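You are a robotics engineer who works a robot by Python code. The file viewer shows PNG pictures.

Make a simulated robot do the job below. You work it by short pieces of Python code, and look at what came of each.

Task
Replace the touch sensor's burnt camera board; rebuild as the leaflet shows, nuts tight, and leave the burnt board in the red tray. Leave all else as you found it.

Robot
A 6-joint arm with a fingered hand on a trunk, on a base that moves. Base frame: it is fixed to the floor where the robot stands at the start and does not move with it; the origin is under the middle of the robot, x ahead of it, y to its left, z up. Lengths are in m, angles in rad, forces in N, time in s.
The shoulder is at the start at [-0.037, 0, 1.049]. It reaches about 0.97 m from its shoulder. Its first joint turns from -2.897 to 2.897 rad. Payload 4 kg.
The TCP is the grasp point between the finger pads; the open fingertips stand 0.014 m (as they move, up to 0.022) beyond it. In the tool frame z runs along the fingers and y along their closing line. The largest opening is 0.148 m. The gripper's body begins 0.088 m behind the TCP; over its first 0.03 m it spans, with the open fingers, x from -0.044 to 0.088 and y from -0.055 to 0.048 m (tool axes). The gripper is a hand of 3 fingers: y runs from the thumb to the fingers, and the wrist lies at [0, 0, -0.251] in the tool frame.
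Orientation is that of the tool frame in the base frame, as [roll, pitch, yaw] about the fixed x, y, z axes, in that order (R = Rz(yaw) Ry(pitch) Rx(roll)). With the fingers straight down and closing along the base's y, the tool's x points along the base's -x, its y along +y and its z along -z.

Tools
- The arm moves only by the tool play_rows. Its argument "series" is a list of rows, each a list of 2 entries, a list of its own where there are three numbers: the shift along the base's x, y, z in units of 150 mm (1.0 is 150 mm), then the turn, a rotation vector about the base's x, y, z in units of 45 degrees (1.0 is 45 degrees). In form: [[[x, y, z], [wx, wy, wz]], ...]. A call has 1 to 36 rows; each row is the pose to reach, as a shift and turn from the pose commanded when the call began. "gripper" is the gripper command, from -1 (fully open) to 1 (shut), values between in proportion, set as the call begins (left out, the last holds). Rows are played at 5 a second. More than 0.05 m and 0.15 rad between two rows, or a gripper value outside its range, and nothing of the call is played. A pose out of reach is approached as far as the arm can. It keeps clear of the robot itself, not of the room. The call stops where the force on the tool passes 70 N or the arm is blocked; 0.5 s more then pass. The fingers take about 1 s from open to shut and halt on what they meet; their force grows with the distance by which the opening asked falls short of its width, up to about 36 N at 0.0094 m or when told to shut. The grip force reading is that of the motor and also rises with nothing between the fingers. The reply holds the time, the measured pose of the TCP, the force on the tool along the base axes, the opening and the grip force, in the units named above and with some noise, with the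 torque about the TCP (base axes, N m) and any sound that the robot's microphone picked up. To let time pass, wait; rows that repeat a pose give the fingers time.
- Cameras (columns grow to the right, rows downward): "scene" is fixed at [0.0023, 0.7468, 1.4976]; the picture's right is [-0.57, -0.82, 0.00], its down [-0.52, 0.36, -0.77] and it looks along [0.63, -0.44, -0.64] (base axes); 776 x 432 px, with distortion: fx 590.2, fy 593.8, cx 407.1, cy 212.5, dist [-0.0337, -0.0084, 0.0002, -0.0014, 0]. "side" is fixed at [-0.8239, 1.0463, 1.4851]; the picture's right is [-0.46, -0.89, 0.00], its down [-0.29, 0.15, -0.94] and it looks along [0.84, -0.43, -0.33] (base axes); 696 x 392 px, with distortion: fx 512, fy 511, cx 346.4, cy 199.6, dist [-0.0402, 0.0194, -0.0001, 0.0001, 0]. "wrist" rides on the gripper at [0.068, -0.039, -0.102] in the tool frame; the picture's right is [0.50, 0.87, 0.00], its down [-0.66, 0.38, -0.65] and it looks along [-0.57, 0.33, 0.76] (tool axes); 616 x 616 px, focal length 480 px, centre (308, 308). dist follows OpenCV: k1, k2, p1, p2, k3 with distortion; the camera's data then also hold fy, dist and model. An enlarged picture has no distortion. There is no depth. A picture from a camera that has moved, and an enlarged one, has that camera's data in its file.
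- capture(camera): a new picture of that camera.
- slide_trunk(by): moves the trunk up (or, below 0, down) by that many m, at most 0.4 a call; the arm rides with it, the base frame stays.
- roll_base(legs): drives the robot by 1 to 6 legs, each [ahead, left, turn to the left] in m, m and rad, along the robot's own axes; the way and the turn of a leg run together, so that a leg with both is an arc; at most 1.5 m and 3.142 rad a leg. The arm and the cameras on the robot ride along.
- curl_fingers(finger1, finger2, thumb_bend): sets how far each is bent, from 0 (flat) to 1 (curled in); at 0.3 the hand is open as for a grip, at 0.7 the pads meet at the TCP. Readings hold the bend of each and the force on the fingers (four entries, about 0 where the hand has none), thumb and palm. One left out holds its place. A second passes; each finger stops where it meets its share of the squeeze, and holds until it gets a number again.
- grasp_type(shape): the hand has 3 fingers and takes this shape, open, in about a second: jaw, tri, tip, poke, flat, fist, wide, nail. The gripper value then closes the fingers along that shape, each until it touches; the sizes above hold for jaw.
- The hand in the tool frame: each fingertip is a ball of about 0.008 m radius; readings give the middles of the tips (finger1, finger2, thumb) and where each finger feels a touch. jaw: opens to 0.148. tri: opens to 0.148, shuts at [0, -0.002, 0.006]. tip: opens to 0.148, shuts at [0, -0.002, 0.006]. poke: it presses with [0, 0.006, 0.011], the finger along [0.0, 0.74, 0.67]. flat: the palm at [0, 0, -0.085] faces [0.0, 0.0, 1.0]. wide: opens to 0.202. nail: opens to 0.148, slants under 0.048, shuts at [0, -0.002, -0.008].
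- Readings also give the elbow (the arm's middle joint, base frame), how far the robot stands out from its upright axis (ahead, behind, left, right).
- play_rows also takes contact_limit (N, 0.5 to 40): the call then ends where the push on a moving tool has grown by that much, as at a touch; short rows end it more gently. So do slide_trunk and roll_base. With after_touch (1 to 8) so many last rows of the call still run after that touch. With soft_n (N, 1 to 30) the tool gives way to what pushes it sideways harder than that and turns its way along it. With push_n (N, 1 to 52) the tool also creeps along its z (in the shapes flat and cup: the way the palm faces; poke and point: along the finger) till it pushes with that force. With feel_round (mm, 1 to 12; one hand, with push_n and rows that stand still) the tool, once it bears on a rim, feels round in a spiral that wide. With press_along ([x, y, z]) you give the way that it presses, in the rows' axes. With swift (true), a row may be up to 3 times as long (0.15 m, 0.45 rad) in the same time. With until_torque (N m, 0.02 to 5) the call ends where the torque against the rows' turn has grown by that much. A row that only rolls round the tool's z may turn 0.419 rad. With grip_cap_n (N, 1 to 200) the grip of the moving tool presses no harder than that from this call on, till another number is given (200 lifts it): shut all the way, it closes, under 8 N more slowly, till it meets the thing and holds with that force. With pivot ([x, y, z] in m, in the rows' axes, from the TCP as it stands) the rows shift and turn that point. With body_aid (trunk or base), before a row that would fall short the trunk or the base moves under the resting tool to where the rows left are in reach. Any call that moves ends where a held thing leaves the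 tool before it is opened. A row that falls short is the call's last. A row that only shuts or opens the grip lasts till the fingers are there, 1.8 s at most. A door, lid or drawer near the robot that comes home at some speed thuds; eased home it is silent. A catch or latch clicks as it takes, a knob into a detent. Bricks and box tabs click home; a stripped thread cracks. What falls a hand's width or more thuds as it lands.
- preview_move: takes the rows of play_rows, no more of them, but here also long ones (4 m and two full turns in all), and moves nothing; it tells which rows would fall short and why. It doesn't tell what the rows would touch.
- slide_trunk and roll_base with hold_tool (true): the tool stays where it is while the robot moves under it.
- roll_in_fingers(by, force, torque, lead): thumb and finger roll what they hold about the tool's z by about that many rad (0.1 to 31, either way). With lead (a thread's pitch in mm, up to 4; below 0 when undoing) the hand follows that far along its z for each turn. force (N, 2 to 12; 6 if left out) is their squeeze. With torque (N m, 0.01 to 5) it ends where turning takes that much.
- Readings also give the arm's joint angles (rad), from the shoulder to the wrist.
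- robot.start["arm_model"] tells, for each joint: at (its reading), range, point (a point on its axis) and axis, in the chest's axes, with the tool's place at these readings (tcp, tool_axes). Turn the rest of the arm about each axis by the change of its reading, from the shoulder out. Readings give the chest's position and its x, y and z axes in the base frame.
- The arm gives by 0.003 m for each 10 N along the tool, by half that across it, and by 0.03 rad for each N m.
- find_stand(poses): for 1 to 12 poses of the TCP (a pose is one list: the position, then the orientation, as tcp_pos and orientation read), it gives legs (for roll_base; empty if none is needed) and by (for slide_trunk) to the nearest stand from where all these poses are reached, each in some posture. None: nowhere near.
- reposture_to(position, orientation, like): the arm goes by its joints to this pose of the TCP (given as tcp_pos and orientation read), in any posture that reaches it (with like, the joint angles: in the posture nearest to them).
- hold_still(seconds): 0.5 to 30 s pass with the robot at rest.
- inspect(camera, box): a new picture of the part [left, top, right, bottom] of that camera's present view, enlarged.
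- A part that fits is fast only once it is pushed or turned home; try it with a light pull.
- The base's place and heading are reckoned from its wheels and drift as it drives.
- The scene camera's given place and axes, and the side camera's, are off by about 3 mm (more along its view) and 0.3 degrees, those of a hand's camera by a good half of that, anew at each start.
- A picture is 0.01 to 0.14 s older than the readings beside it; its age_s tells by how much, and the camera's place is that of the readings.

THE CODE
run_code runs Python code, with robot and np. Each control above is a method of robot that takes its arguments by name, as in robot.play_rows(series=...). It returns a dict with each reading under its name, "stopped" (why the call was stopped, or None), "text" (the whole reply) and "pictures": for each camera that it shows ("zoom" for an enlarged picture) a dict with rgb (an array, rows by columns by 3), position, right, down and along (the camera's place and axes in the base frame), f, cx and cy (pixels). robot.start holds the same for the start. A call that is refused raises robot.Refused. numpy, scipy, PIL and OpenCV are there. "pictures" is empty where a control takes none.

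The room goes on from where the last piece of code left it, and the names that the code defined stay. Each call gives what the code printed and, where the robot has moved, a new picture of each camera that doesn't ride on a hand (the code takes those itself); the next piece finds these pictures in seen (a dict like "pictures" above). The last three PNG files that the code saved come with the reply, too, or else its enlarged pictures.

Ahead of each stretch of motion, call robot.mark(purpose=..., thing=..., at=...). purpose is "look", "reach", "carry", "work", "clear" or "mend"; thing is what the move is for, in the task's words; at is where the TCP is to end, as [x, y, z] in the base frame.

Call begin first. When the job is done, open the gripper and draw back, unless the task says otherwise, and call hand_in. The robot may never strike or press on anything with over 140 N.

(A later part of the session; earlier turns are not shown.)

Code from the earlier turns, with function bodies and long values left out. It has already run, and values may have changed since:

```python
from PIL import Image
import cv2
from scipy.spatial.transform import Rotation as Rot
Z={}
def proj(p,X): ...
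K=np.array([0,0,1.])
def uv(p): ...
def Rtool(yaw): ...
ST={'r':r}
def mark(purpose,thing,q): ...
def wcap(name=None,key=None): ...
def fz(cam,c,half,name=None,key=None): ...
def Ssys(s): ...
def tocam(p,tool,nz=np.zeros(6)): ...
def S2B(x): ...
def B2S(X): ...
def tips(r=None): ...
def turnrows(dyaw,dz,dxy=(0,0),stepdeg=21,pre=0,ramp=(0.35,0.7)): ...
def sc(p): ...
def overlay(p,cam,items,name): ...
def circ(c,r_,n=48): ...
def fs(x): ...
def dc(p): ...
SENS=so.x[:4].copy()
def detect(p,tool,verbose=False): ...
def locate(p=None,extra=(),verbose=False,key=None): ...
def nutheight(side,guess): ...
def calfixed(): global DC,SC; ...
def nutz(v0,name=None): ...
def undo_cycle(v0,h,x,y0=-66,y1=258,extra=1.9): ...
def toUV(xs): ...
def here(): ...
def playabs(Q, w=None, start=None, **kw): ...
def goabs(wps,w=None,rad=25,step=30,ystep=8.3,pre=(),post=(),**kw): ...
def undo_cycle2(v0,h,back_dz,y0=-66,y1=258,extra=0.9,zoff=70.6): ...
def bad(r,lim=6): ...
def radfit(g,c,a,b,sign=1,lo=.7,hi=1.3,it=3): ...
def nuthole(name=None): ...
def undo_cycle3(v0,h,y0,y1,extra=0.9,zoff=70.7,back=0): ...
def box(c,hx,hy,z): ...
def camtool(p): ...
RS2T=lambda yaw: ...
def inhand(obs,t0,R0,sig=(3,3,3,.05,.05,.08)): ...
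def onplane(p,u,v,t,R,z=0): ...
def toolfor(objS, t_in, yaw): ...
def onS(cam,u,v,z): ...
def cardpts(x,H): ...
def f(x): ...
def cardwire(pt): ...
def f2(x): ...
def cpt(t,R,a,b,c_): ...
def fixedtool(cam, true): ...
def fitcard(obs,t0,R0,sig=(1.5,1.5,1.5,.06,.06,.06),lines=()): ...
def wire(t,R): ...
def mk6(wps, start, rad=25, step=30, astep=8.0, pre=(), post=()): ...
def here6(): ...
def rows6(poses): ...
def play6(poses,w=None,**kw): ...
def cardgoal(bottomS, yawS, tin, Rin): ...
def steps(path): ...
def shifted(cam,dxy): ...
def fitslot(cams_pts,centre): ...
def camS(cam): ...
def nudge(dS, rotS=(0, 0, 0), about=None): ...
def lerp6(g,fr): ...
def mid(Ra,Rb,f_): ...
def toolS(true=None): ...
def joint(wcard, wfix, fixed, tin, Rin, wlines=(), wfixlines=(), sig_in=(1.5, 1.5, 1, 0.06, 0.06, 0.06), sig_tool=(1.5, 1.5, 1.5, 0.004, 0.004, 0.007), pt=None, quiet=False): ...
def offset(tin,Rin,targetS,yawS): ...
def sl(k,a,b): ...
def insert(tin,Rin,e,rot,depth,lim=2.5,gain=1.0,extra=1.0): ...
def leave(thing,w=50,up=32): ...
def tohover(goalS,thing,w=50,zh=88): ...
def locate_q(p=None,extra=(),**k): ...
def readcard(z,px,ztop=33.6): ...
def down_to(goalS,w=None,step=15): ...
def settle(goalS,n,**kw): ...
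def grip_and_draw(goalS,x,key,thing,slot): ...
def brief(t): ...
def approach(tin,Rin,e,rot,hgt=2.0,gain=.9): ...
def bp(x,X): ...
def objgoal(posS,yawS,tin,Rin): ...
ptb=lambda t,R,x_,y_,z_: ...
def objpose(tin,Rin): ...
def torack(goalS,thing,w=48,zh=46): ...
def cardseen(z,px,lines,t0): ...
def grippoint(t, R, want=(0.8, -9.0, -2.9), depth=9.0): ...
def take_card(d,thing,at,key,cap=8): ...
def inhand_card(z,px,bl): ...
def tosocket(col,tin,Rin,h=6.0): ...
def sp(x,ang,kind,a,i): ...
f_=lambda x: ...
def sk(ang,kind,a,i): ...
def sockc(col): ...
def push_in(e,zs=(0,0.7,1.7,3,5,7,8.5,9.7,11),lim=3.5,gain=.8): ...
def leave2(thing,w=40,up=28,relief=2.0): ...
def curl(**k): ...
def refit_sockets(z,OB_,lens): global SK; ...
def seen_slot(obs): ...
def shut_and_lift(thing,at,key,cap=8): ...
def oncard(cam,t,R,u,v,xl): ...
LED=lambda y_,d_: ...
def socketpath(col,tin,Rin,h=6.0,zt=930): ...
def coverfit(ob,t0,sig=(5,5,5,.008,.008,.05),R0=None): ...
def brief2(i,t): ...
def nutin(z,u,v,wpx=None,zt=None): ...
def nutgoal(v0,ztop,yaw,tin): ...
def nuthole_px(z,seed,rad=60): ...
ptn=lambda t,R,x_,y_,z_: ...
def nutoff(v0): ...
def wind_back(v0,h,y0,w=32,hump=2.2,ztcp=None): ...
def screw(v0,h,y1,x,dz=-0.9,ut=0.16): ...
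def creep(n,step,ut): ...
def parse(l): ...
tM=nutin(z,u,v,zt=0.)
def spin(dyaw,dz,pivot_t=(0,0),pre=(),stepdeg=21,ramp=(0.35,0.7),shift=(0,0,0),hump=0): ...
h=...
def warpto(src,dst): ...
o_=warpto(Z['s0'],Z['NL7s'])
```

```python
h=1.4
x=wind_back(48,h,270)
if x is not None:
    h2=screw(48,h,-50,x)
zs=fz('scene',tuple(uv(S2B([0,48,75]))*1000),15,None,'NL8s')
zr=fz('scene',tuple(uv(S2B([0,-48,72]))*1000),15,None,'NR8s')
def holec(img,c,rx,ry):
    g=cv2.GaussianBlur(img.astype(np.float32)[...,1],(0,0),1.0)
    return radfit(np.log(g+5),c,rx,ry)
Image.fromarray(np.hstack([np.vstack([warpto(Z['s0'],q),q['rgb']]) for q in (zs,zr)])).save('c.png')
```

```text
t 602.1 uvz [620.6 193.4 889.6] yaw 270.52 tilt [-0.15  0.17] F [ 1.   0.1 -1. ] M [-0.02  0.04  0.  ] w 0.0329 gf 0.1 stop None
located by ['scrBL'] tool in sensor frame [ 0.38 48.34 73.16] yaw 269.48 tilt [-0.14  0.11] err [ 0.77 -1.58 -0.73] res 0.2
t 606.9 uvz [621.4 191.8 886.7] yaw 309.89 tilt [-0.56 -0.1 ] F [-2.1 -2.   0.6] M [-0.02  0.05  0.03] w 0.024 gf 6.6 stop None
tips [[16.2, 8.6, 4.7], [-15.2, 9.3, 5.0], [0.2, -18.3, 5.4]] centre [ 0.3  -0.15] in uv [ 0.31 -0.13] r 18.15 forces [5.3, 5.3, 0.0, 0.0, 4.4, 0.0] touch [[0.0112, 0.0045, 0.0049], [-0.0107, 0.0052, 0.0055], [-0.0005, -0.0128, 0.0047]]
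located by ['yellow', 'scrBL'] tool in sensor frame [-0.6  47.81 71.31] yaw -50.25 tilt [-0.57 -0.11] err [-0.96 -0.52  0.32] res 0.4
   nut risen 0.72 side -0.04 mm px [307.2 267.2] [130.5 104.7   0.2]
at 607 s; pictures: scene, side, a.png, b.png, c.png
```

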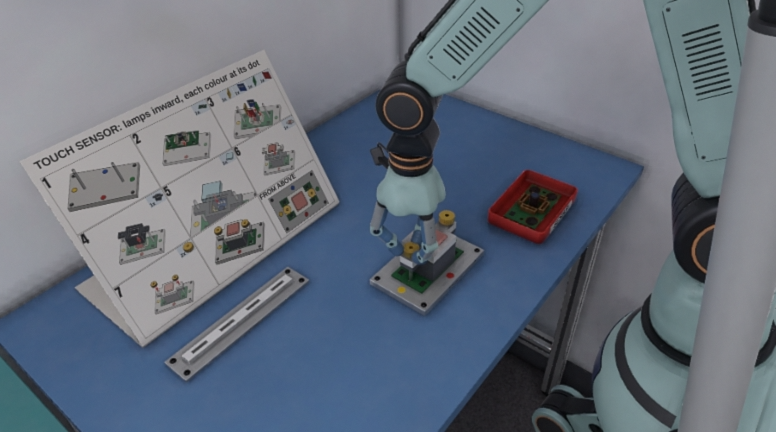

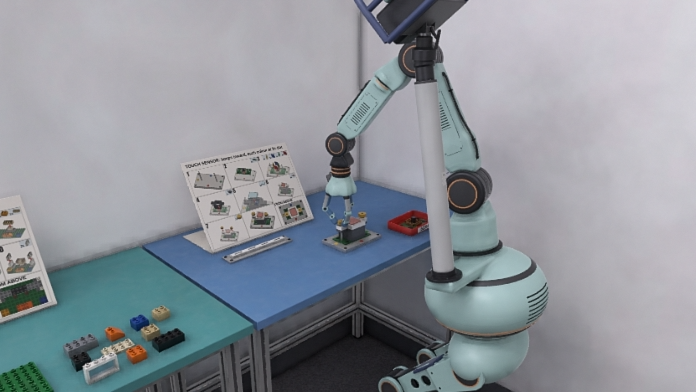

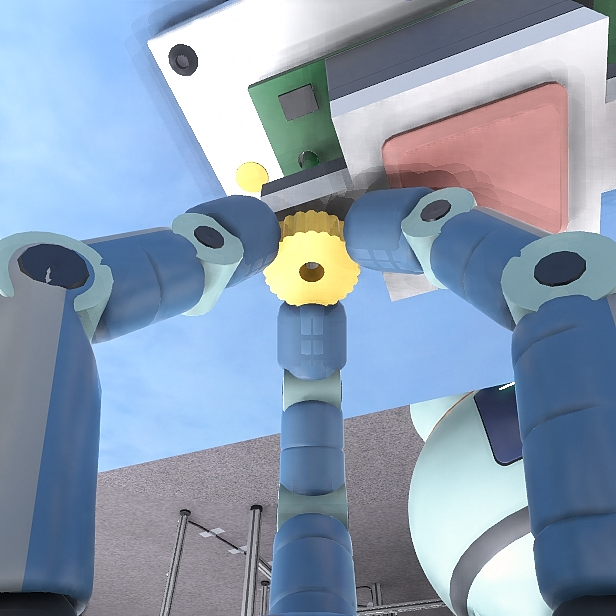

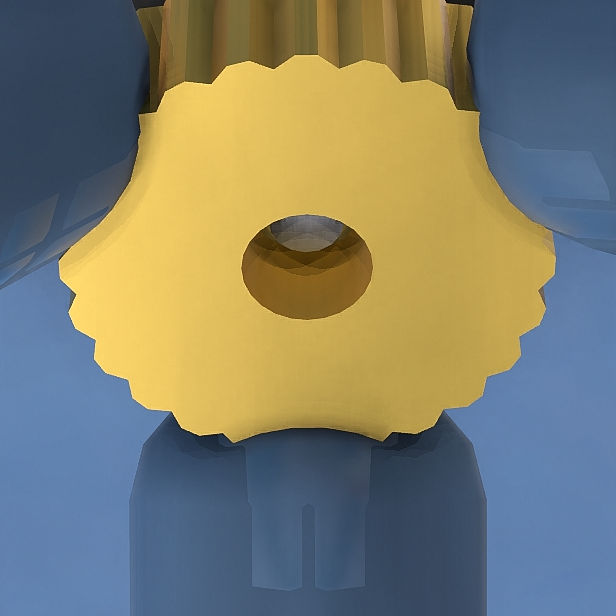

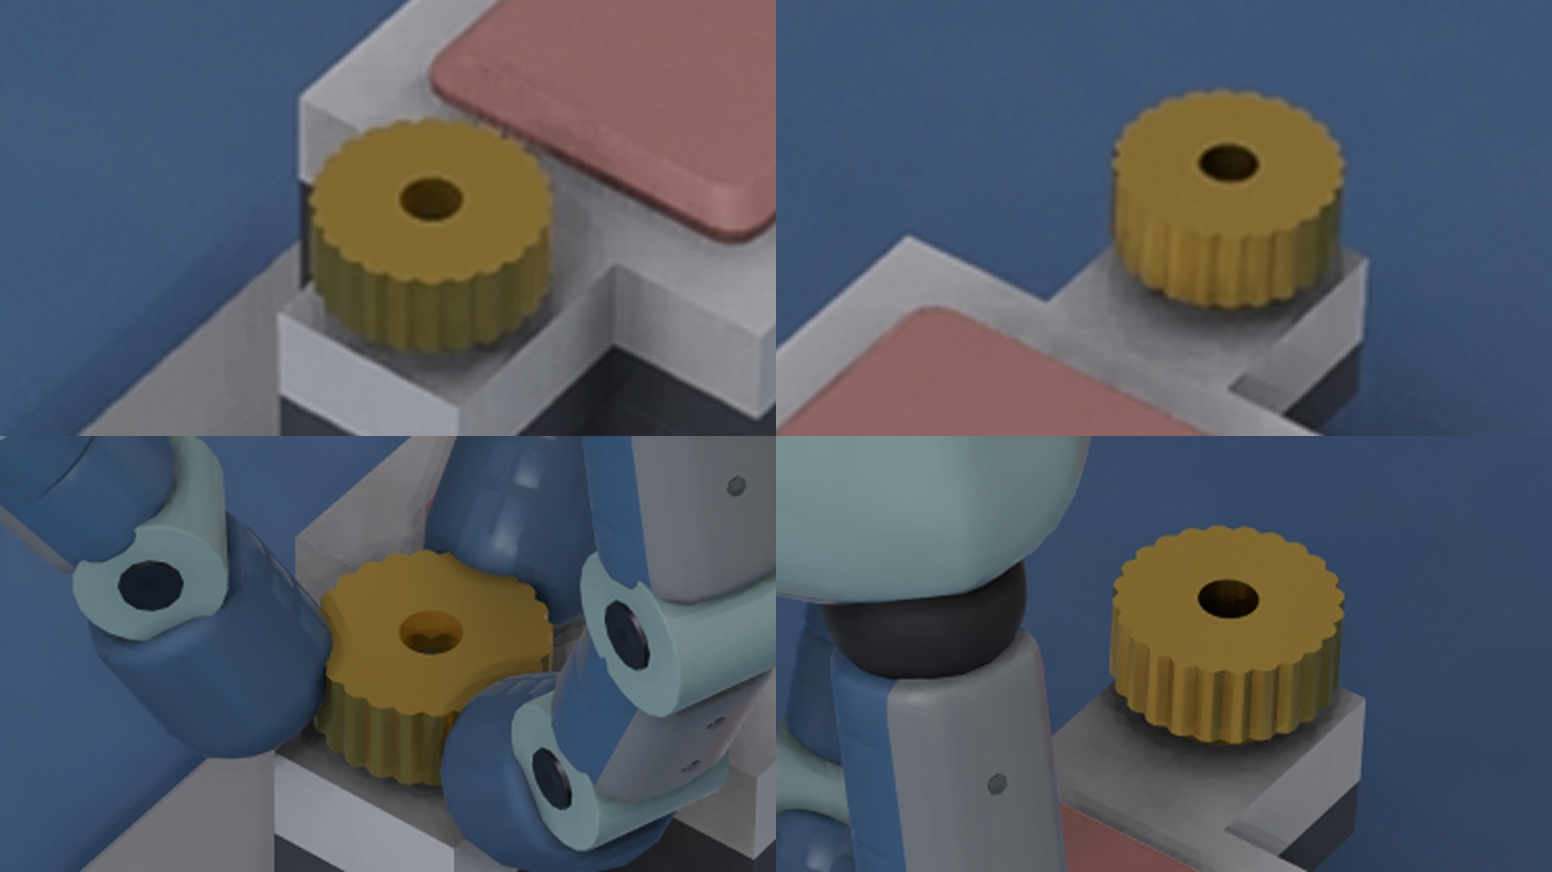

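```python
h=0.45
x=wind_back(48,h,262,ztcp=71.6)
if x is not None:
    d=np.array([(0-x[0])*.7,(48-x[1])*.7,(70.9-x[2])*.8])
    r=play6([nudge(d*f_) for f_ in (.6,1,1,1,1)],w=0,grip_cap_n=22);tips()
    wcap();x=locate()
    p0,R0_=here6();angs=np.cumsum([4,9,13,14,14,14,14,14,12,10,8,6,5,4,4,4,4,4,4,4,4,4,4,4,4,4])
    r=play6([(p0-[0,0,a/360.],Rot.from_rotvec(K*np.radians(-a)).as_matrix()@R0_) for a in angs],until_torque=0.2);tips()
    wcap('a.png');x=locate()
    zs=fz('scene',tuple(uv(S2B([0,48,75]))*1000),15,'b.png','NL9s');z=fz('side',(622,143,850),20,'c.png','T8d')
```

```text
t 611.7 uvz [622.8 193.2 888. ] yaw 261.18 tilt [-0.41  0.18] F [ 0.2  0.  -0.1] M [ 0.   -0.02 -0.02] w 0.0322 gf 0.0 stop None
located by [] tool in sensor frame [ 1.76 49.64 72.29] yaw 260.37 tilt [-0.41  0.18] err [0. 0. 0.] res None
t 613.1 uvz [621.8 192.4 886.4] yaw 261.24 tilt [-0.43  0.07] F [-0.3  1.   0. ] M [-0.04 -0.02  0.03] w 0.0217 gf 22.3 stop None
    ['mean force: [0.21, 0.2, 0.09]']
tips [[13.6, 8.7, 4.6], [-14.2, 8.7, 5.2], [-0.1, -17.5, 4.1]] centre [-0.3  -0.71] in uv [0.75 0.19] r 16.79 forces [18.1, 17.2, 0.1, 0.1, 20.8, 0.0] touch [[0.0106, 0.0056, 0.005], [-0.0109, 0.0058, 0.0055], [0.0003, -0.0122, 0.0047]]
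located by ['scrBL'] tool in sensor frame [-0.39 48.22 70.23] yaw 260.43 tilt [-0.48  0.04] err [-1.16 -0.71 -0.47] res 0.2
t 618.7 uvz [622.1 191.8 886.1] yaw 72.27 tilt [ 0.22 -0.19] F [ 2.7 -1.7 -0.3] M [-0.03  0.01  0.03] w 0.0216 gf 22.1 stop None
tips [[15.0, 8.5, 4.8], [-14.8, 7.4, 4.7], [-0.1, -17.5, 4.1]] centre [ 0.41 -0.41] in uv [-0.27  0.51] r 17.1 forces [20.0, 19.4, 0.0, 0.0, 22.8, 0.0] touch [[0.0107, 0.005, 0.0044], [-0.0113, 0.0046, 0.0047], [0.0, -0.0115, 0.0054]]
located by ['yellow', 'scrFL', 'scrFR', 'scrBL'] tool in sensor frame [ 0.79 47.61 69.88] yaw 71.74 tilt [ 0.2  -0.16] err [-0.29 -0.68 -0.51] res 0.7
at 619 s; pictures: scene, side, a.png, b.png, c.png
```

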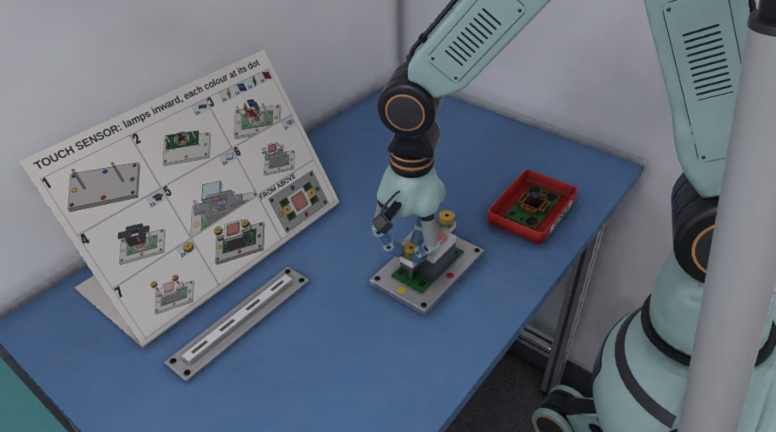

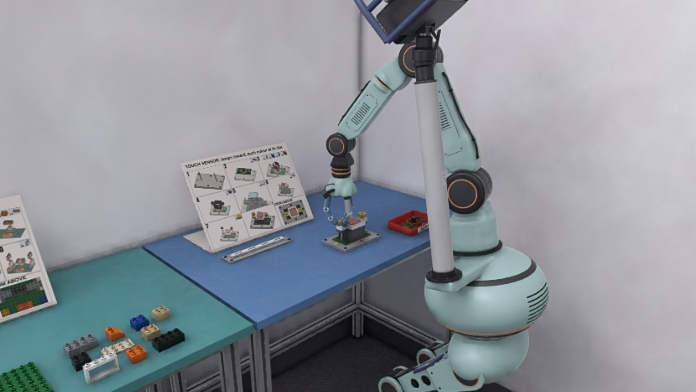

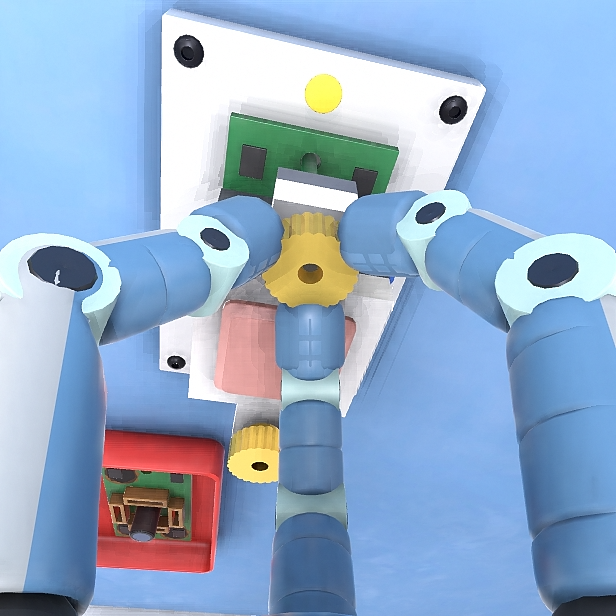

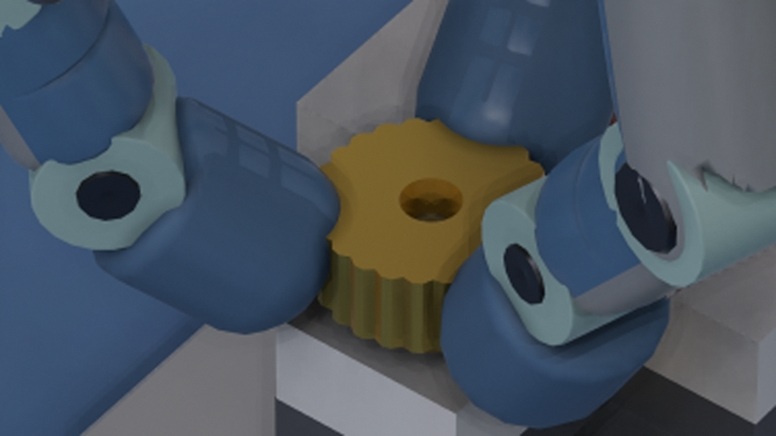

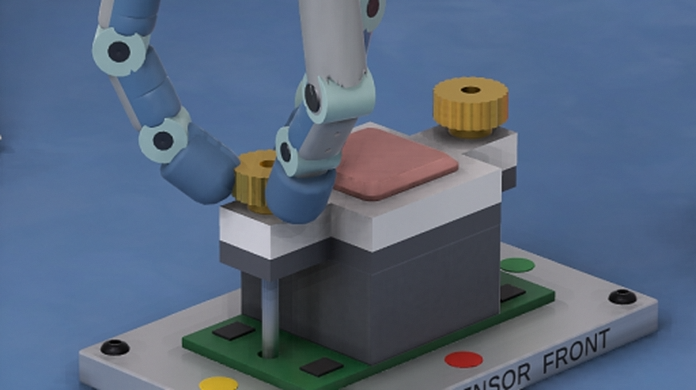

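```python
r=creep(18,3,0.3);tips()
wcap();x=locate()
zs=fz('scene',tuple(uv(S2B([0,48,75]))*1000),15,'b.png','NL10s');z=fz('side',(622,143,850),20,'c.png','T9d')
```

```text
t 622.6 uvz [620.6 191.2 884.8] yaw 18.53 tilt [-0.03 -0.1 ] F [-3.1 -1.3 -0.2] M [-0.06  0.01  0.02] w 0.0217 gf 21.3 stop None
tips [[17.0, 7.8, 5.0], [-13.6, 4.9, 4.5], [-0.1, -17.5, 4.1]] centre [ 2.37 -0.74] in uv [2.01 1.46] r 16.94 forces [22.3, 15.5, 0.0, 0.0, 20.8, 0.0] touch [[0.0134, 0.0044, 0.0052], [-0.0103, 0.0046, 0.0048], [0.0009, -0.0121, 0.0051]]
located by ['blue', 'yellow', 'scrFL'] tool in sensor frame [-1.15 47.33 69.87] yaw 18.07 tilt [-0.09 -0.11] err [-0.69 -0.43  0.77] res 0.7
at 623 s; pictures: scene, side, b.png, c.png
```

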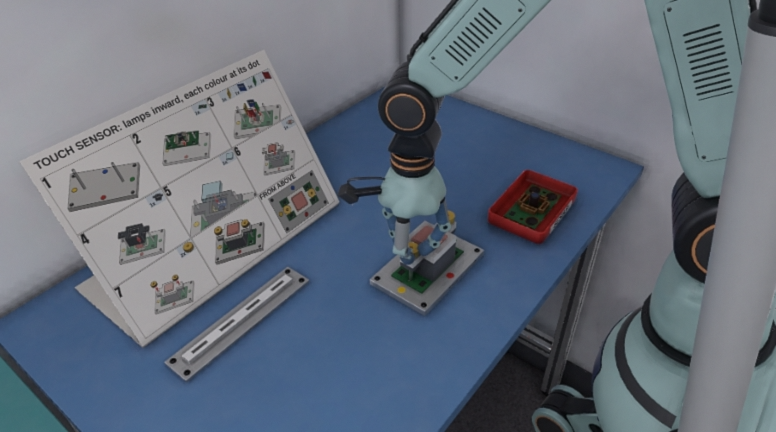

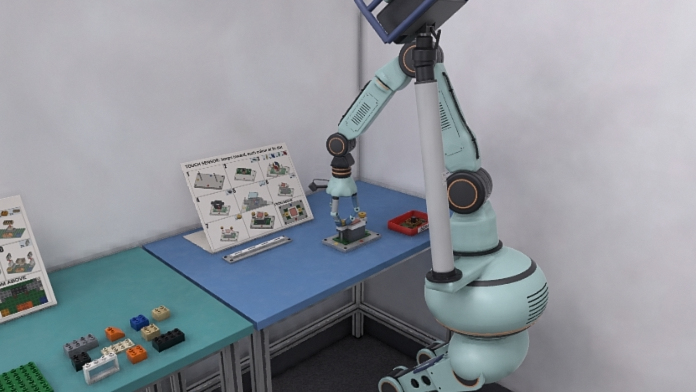

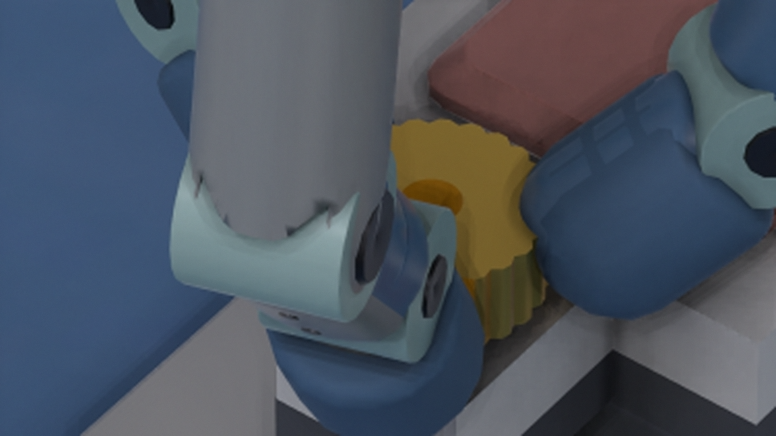

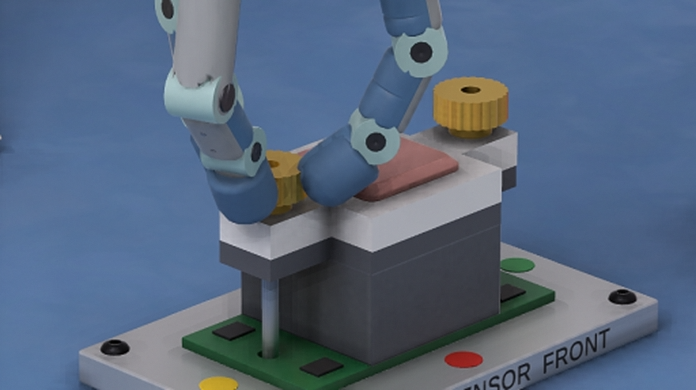

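```python
r=creep(22,3,0.3);tips()
wcap('a.png');x=locate()
zs=fz('scene',tuple(uv(S2B([0,48,75]))*1000),15,'b.png','NL11s');z=fz('side',(622,143,850),20,'c.png','T10d')
```

```text
t 627.5 uvz [620.6 193.2 886.7] yaw 312.58 tilt [-0.13  0.27] F [-1.5  5.9 -0.2] M [-0.02  0.07  0.16] w 0.0209 gf 21.7 stop None
tips [[17.5, 8.5, 5.3], [-14.3, 6.8, 5.4], [-0.9, -15.7, 5.4]] centre [1.94 1.23] in uv [ 0.41 -2.27] r 17.17 forces [22.8, 17.6, 0.0, 0.0, 20.7, 0.1] touch [[0.0119, 0.0054, 0.0048], [-0.009, 0.0055, 0.0049], [0.0006, -0.0106, 0.0054]]
located by ['yellow', 'scrBL'] tool in sensor frame [-0.16 49.37 69.92] yaw -48.33 tilt [-0.11  0.25] err [ 0.27 -0.37 -1.07] res 0.3
at 627 s; pictures: scene, side, a.png, b.png, c.png
```

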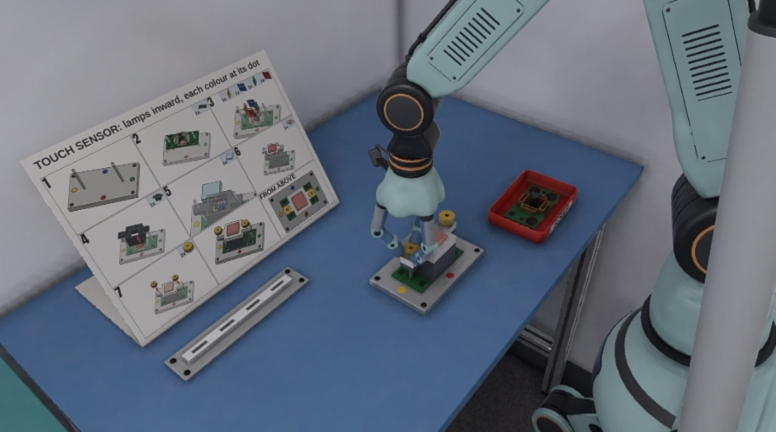

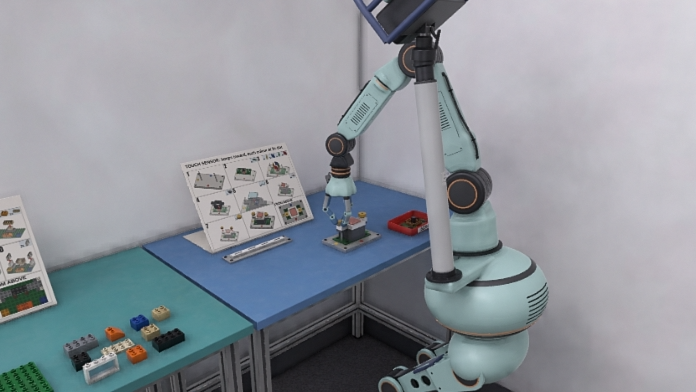

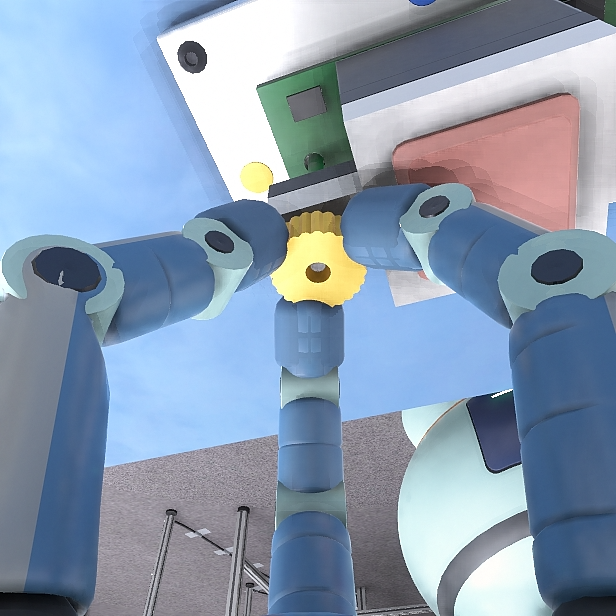

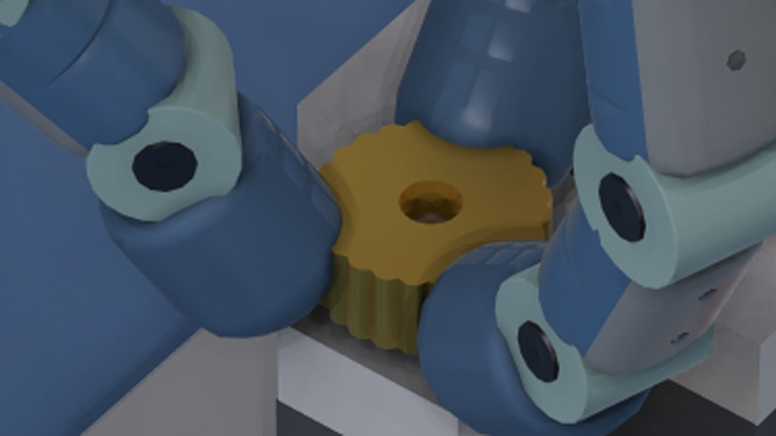

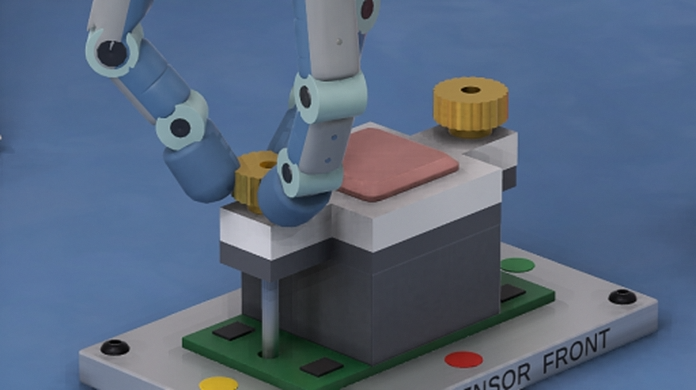

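```python
p0,R0_=here6()
x=np.r_[toolS()[0]]
poses=spin(125-here()[3],71.6-x[2],pre=(0,.1,.3),shift=(0,-0.3,0),hump=2.0)
r=play6(poses,w=35);tips()
wcap('a.png');x=locate()
zs=fz('scene',tuple(uv(S2B([0,48,75]))*1000),15,'b.png','NL12s');z=fz('side',(622,143,850),20,'c.png','T11d')
```

```text
t 631.7 uvz [620.9 191.3 888.4] yaw 124.98 tilt [0.33 0.09] F [ 0.1 -0.3  0.6] M [-0.03  0.01 -0.01] w 0.0352 gf 0.1 stop None
tips [[22.4, 12.6, 4.8], [-22.0, 13.0, 6.2], [0.2, -26.3, 6.4]] centre [ 0.08 -0.45] in uv [-0.41 -0.19] r 25.85 forces [0.0, 0.0, 0.0, 0.0, 0.1, 0.1] touch None
located by ['red', 'yellow'] tool in sensor frame [-0.29 46.82 72.41] yaw 124.28 tilt [0.32 0.06] err [-0.13 -0.93 -0.29] res 0.1
at 632 s; pictures: scene, side, a.png, b.png, c.png
```

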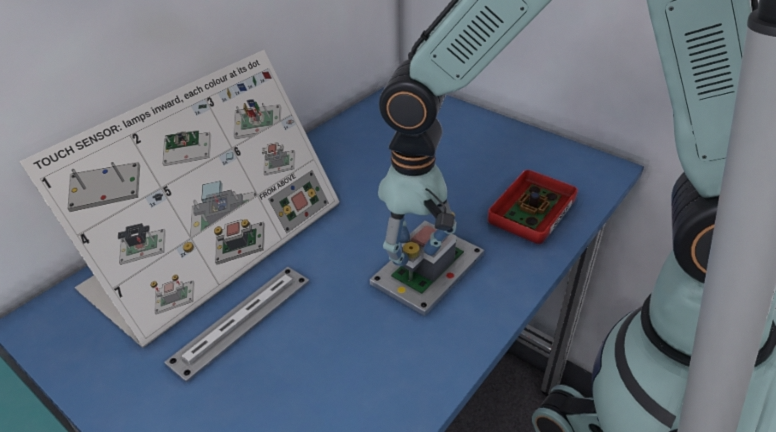

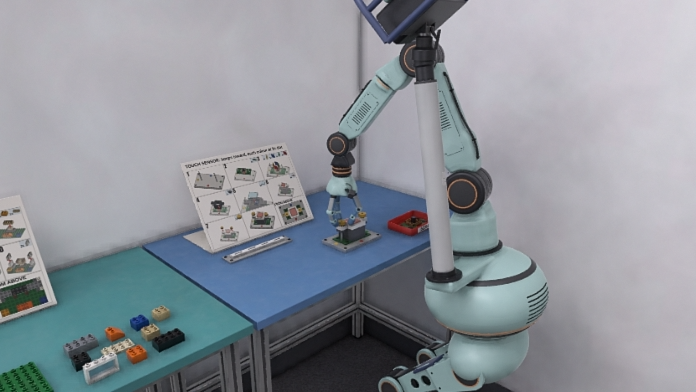

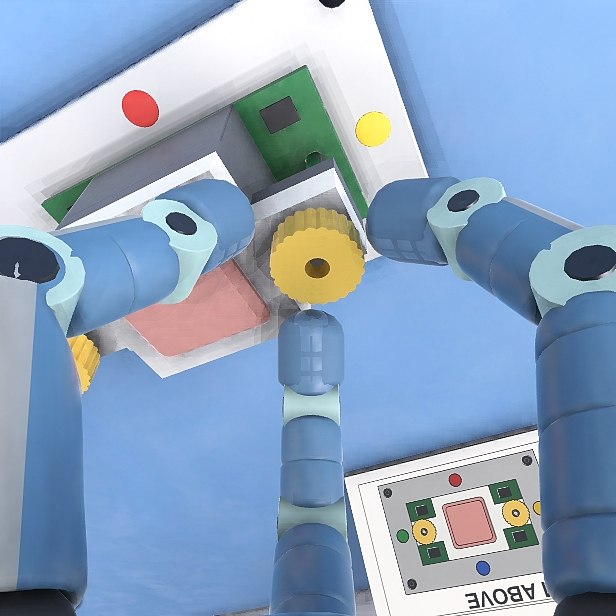

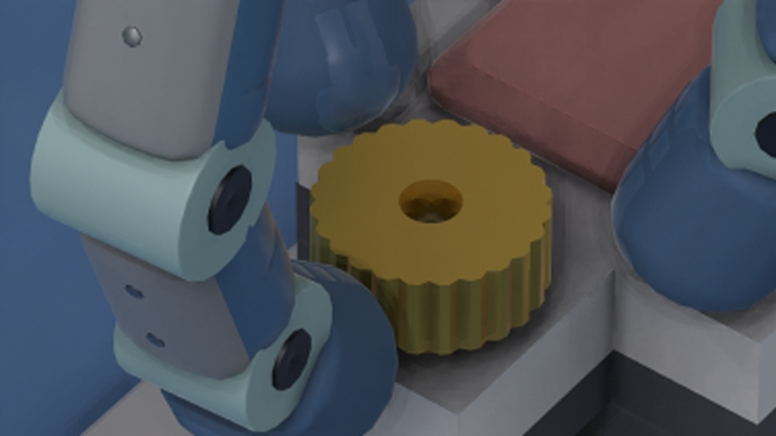

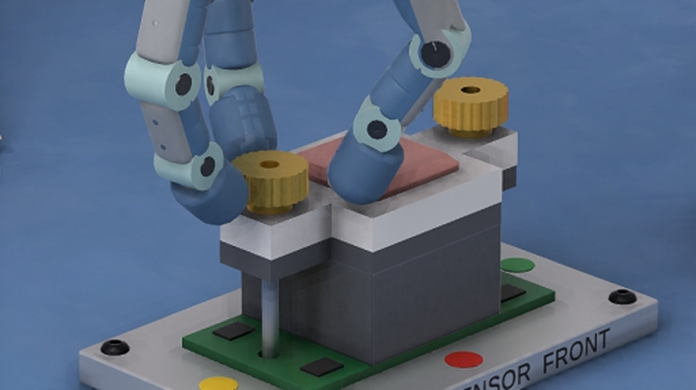

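```python
d=np.array([(0-x[0])*.85,(48-x[1])*.85,(70.6-x[2])*.85])
r=play6([nudge(d*f_) for f_ in (.6,1,1,1,1,1)],w=0,grip_cap_n=24);tips()
wcap();x=locate()
r=creep(20,3,0.33);tips()
wcap('a.png');x=locate()
zs=fz('scene',tuple(uv(S2B([0,48,75]))*1000),15,'b.png','NL13s');z=fz('side',(622,143,850),20,'c.png','T12d')
```

```text
t 633.2 uvz [619.7 191.4 887.7] yaw 124.75 tilt [0.23 0.02] F [-2.4 -0.2 -0.3] M [-0.04  0.02 -0.02] w 0.0195 gf 23.4 stop None
    ['mean force: [-0.98, -1.01, 0.02]']
tips [[14.7, 7.6, 5.0], [-15.0, 8.3, 5.3], [0.3, -16.1, 6.4]] centre [-0.33  0.5 ] in uv [0.6  0.02] r 16.62 forces [19.7, 20.7, 0.0, 0.0, 22.4, 0.0] touch [[0.0112, 0.0067, 0.0057], [-0.0108, 0.0063, 0.0045], [-0.0005, -0.0113, 0.0057]]
located by ['red', 'yellow'] tool in sensor frame [-0.98 47.98 71.07] yaw 124.04 tilt [0.26 0.03] err [ 0.36  0.04 -0.92] res 0.2
t 639.8 uvz [620.1 193.1 886.7] yaw 68.09 tilt [ 0.2 -0.2] F [-0.9  1.1  0.8] M [-0.04  0.05  0.3 ] w 0.0194 gf 24.5 stop stopped in row 20: the torque grew by the amount asked; the commanded pose is now the measured one
    ['stopped in row 20: the torque grew by the amount asked; the commanded pose is now the measured one']
tips [[13.7, 9.3, 5.6], [-15.1, 9.2, 6.0], [0.8, -15.6, 5.4]] centre [-0.67  0.95] in uv [ 0.63 -0.98] r 16.62 forces [20.9, 27.8, 0.0, 0.1, 20.1, 0.0] touch [[0.0087, 0.0074, 0.0048], [-0.0118, 0.0059, 0.0059], [-0.0013, -0.011, 0.0057]]
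located by ['yellow', 'scrFL', 'scrFR', 'scrBL'] tool in sensor frame [ 0.   49.77 70.52] yaw 67.28 tilt [ 0.23 -0.16] err [ 0.89  0.2  -0.47] res 0.6
at 640 s; pictures: scene, side, a.png, b.png, c.png
```

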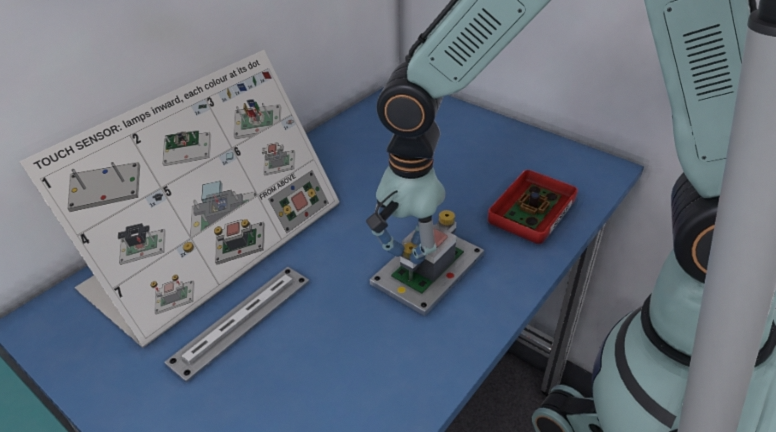

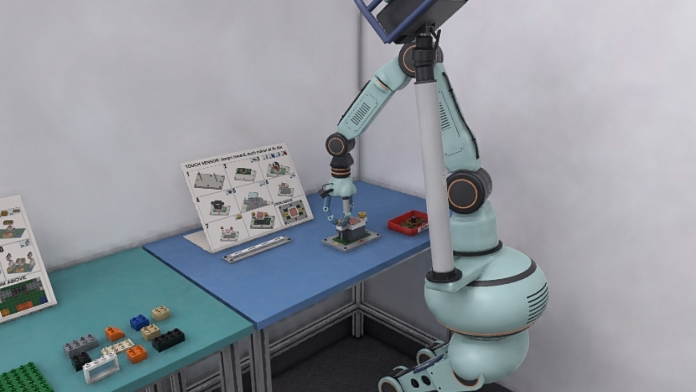

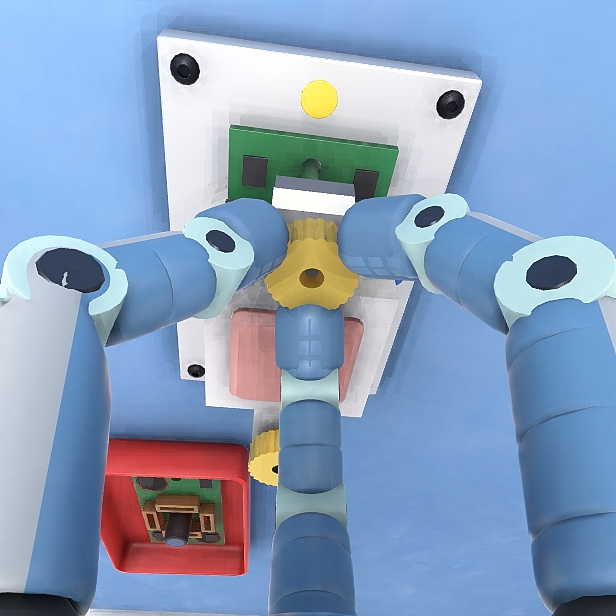

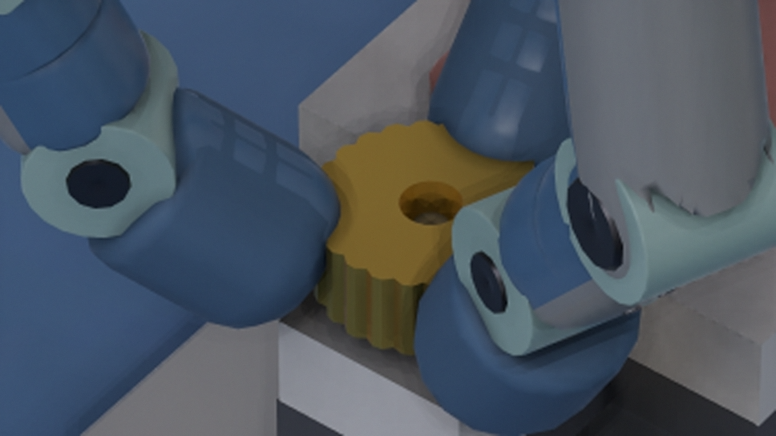

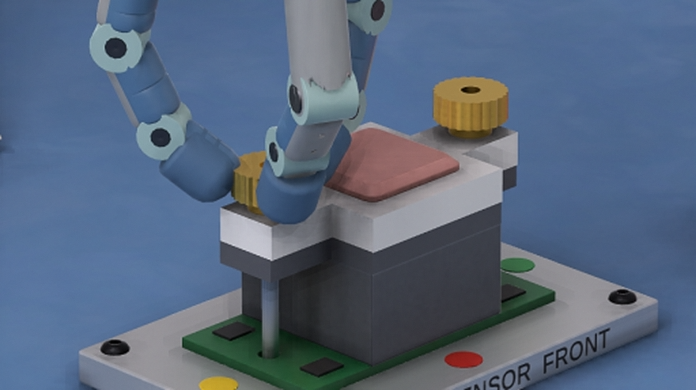

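```python
p0,R0_=here6()
r=play6([(p0,Rot.from_rotvec(K*np.radians(-2.*(i+1))).as_matrix()@R0_) for i in range(18)],until_torque=0.11,grip_cap_n=30);tips()
print(r['text'][-250:])
wcap('a.png');x=locate()
zs=fz('scene',tuple(uv(S2B([0,48,75]))*1000),15,'b.png','NL14s');z=fz('side',(622,143,850),20,'c.png','T13d')
```

```text
t 642.7 uvz [620.3 193.3 886.5] yaw 56.17 tilt [ 0.34 -0.58] F [-0.8  0.2 -0.9] M [-0.05  0.04  0.37] w 0.0201 gf 30.2 stop stopped in row 7: the torque grew by the amount asked; the commanded pose is now the measured one
    ['stopped in row 7: the torque grew by the amount asked; the commanded pose is now the measured one']
tips [[13.9, 8.7, 3.7], [-16.6, 9.8, 4.8], [-0.7, -15.1, 5.5]] centre [-1.62  1.84] in uv [ 0.63 -2.37] r 16.97 forces [26.5, 34.0, 0.0, 0.1, 23.7, 0.1] touch [[0.0086, 0.0079, 0.0041], [-0.0126, 0.0065, 0.0051], [-0.0009, -0.0104, 0.0049]]
95, 0.309, 0.347, 0.26]
chest position: [0.188, 0.1306, 1.0549]
chest axes: [[0.9326, 0.3134, -0.1789], [-0.3185, 0.9479, 0.0], [0.1695, 0.057, 0.9839]]
stopped in row 7: the torque grew by the amount asked; the commanded pose is now the measured one
located by ['yellow', 'scrFL', 'scrBL'] tool in sensor frame [ 0.2  50.16 70.41] yaw 55.53 tilt [ 0.36 -0.56] err [ 0.9   0.34 -0.38] res 0.6
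at 643 s; pictures: scene, side, a.png, b.png, c.png
```

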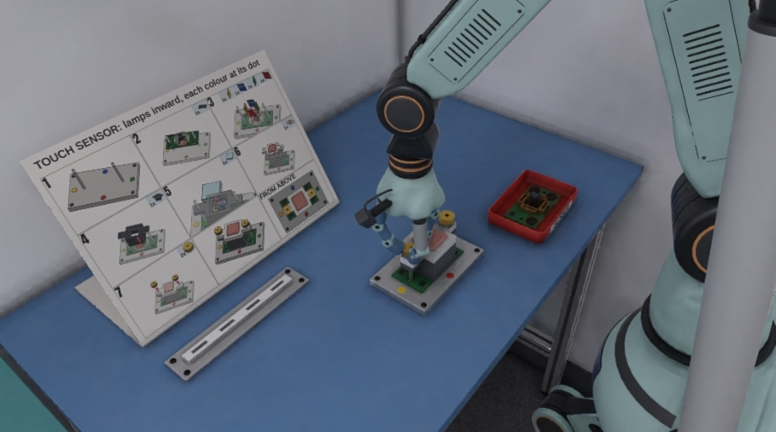

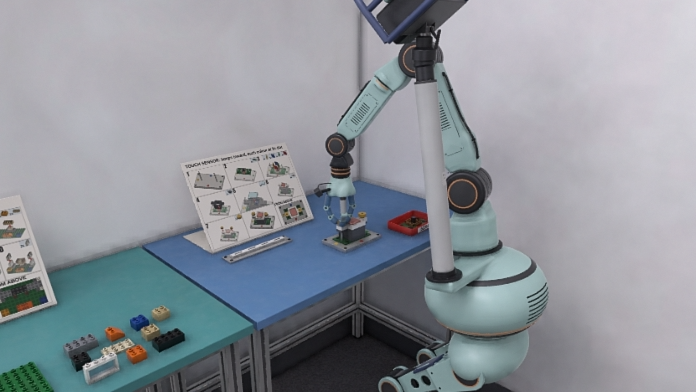

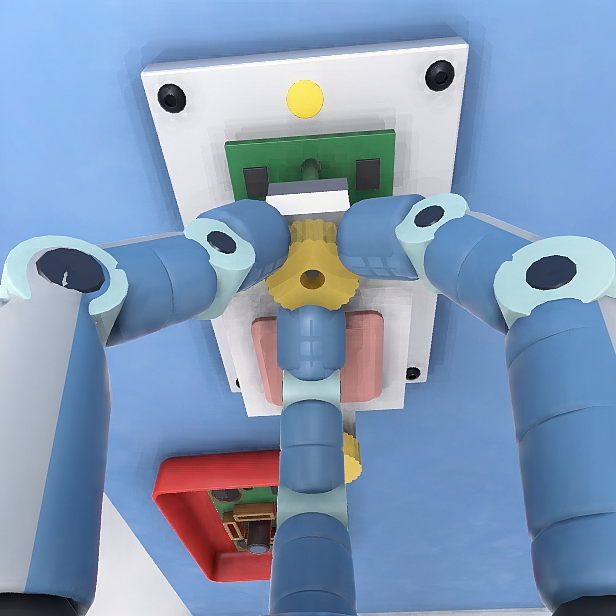

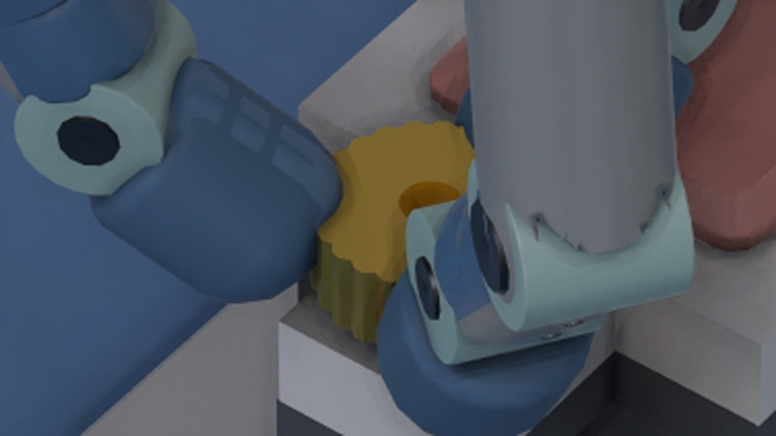

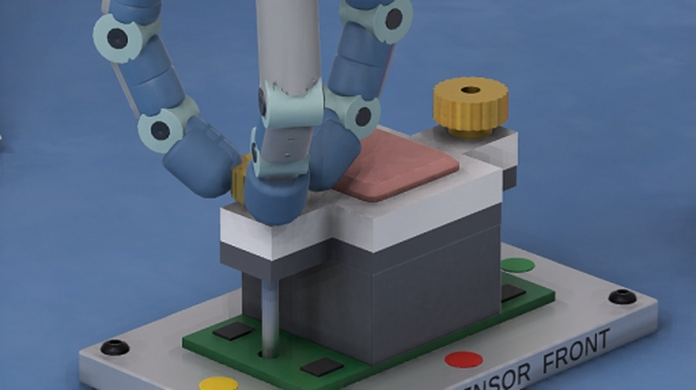

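```python
p0,R0_=here6();mark('clear','left nut',p0+[0,0,25])
r=play6([(p0+[0,0,dz],R0_) for dz in (0,0,0.3,1,3,10,19,25)],w=37);tips()
assert not bad(r) and max(r['finger forces'])<1
g=toUV([0,-48,92,185]);Rg=Rtool(g[3]);p0,R0_=here6()
mark('reach','right nut',toUV([0,-48,70.6,185]))
r=play6(mk6([(g[:3]+[0,0,4],Rg),(g[:3]-[0,0,4],Rg)],(p0,R0_),rad=8,step=24),w=35)
wcap('a.png');x=locate();h=nutz(-48) if False else None
zs=fz('scene',tuple(uv(S2B([0,48,75]))*1000),15,'b.png','NL15s');z=fz('side',(622,143,850),20,'c.png','T14d')
```

```text
t 645.4 uvz [622.1 193.5 911.1] yaw 55.71 tilt [ 0.25 -0.31] F [-1.2  0.1  0. ] M [-0.03 -0.    0.01] w 0.038 gf 0.0 stop None
tips [[22.7, 13.7, 5.8], [-23.9, 13.1, 6.1], [0.4, -27.4, 6.0]] centre [-0.42 -0.35] in uv [-0.53 -0.15] r 27.06 forces [0.0, 0.0, 0.0, 0.0, 0.1, 0.0] touch None
t 649.7 uvz [622.7  95.9 904.3] yaw 184.98 tilt [-0.17 -0.04] F [-0.1 -0.4  0.2] M [0.01 0.02 0.02] w 0.0342 gf 0.1 stop None
located by ['red', 'green', 'scrFL'] tool in sensor frame [  0.27 -47.34  88.65] yaw 184.29 tilt [-0.17 -0.03] err [-0.08  0.26  0.05] res 0.1
at 650 s; pictures: scene, side, a.png, b.png, c.png
```

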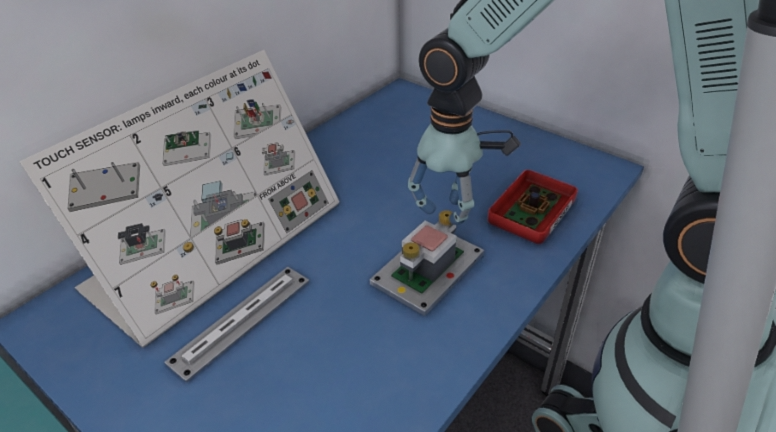

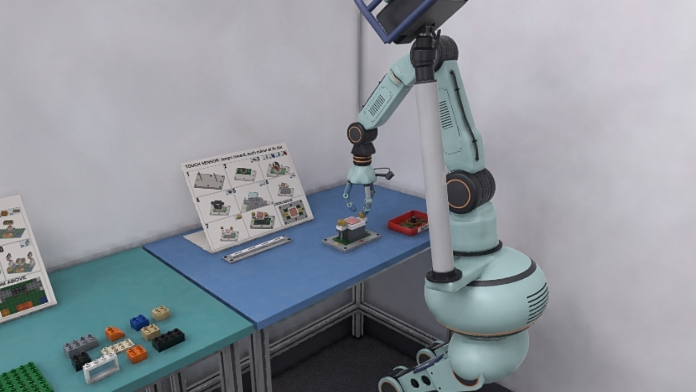

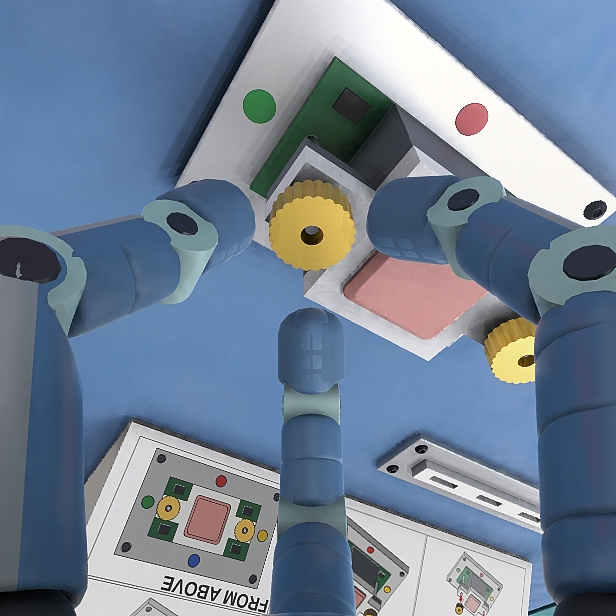

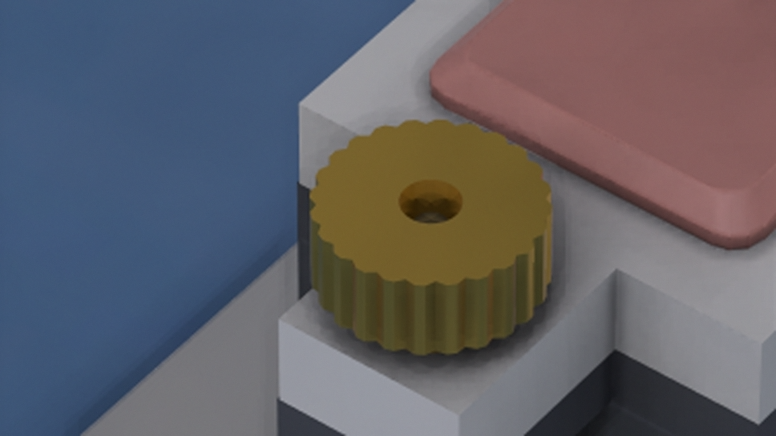

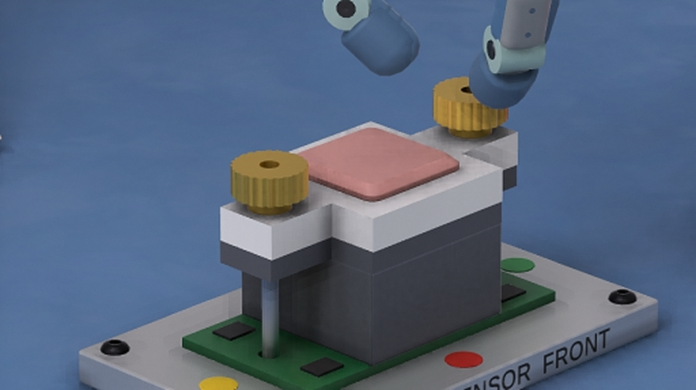

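```python
for k in ('NL5s','NL6s','NL7s','NL8s','NL9s','NL11s','NL12s','NL13s','NL14s','NL15s'):
    q=Z[k];a=q['rgb'].astype(np.float32)
    g=cv2.GaussianBlur(a[...,1],(0,0),0.7)
    col=g[140:235,422:440].mean(1);d=np.gradient(col)
    i=np.argmin(d[5:55])+5;j=np.argmax(d[45:])+45
    sub=lambda d,i: i+0.5*(d[i-1]-d[i+1])/(d[i-1]-2*d[i]+d[i+1])
    print(k,round(q['cy'],2),round(140+sub(d,i),2),round(140+sub(d,j),2))
a=warpto(Z['s0'],Z['NL15s']).astype(np.float32);g=cv2.GaussianBlur(a[...,1],(0,0),0.7);col=g[140:235,422:440].mean(1);d=np.gradient(col);i=np.argmin(d[5:55])+5;j=np.argmax(d[45:])+45
print('orig',140+sub(d,i),140+sub(d,j))
Image.fromarray(np.vstack([np.hstack([cv2.resize(Z[k]['rgb'][100:370,290:570],None,fx=1.5,fy=1.5,interpolation=cv2.INTER_CUBIC) for k in ks]) for ks in (('NL9s','NL11s','NL12s'),('NL13s','NL14s','NL15s'))])).save('a.png')
```

```text
NL5s -303.7 179.06 193.68
NL6s -303.7 156.31 199.55
NL7s -303.7 168.65 211.37
NL8s -303.7 174.76 217.67
NL9s -303.7 177.97 221.06
NL11s -303.7 180.01 223.13
NL12s -303.7 179.38 222.7
NL13s -303.7 181.14 224.56
NL14s -303.7 181.28 205.28
NL15s -303.7 179.42 222.8
orig 177.72134011983871 220.63116565346718
at 650 s; pictures: a.png
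```

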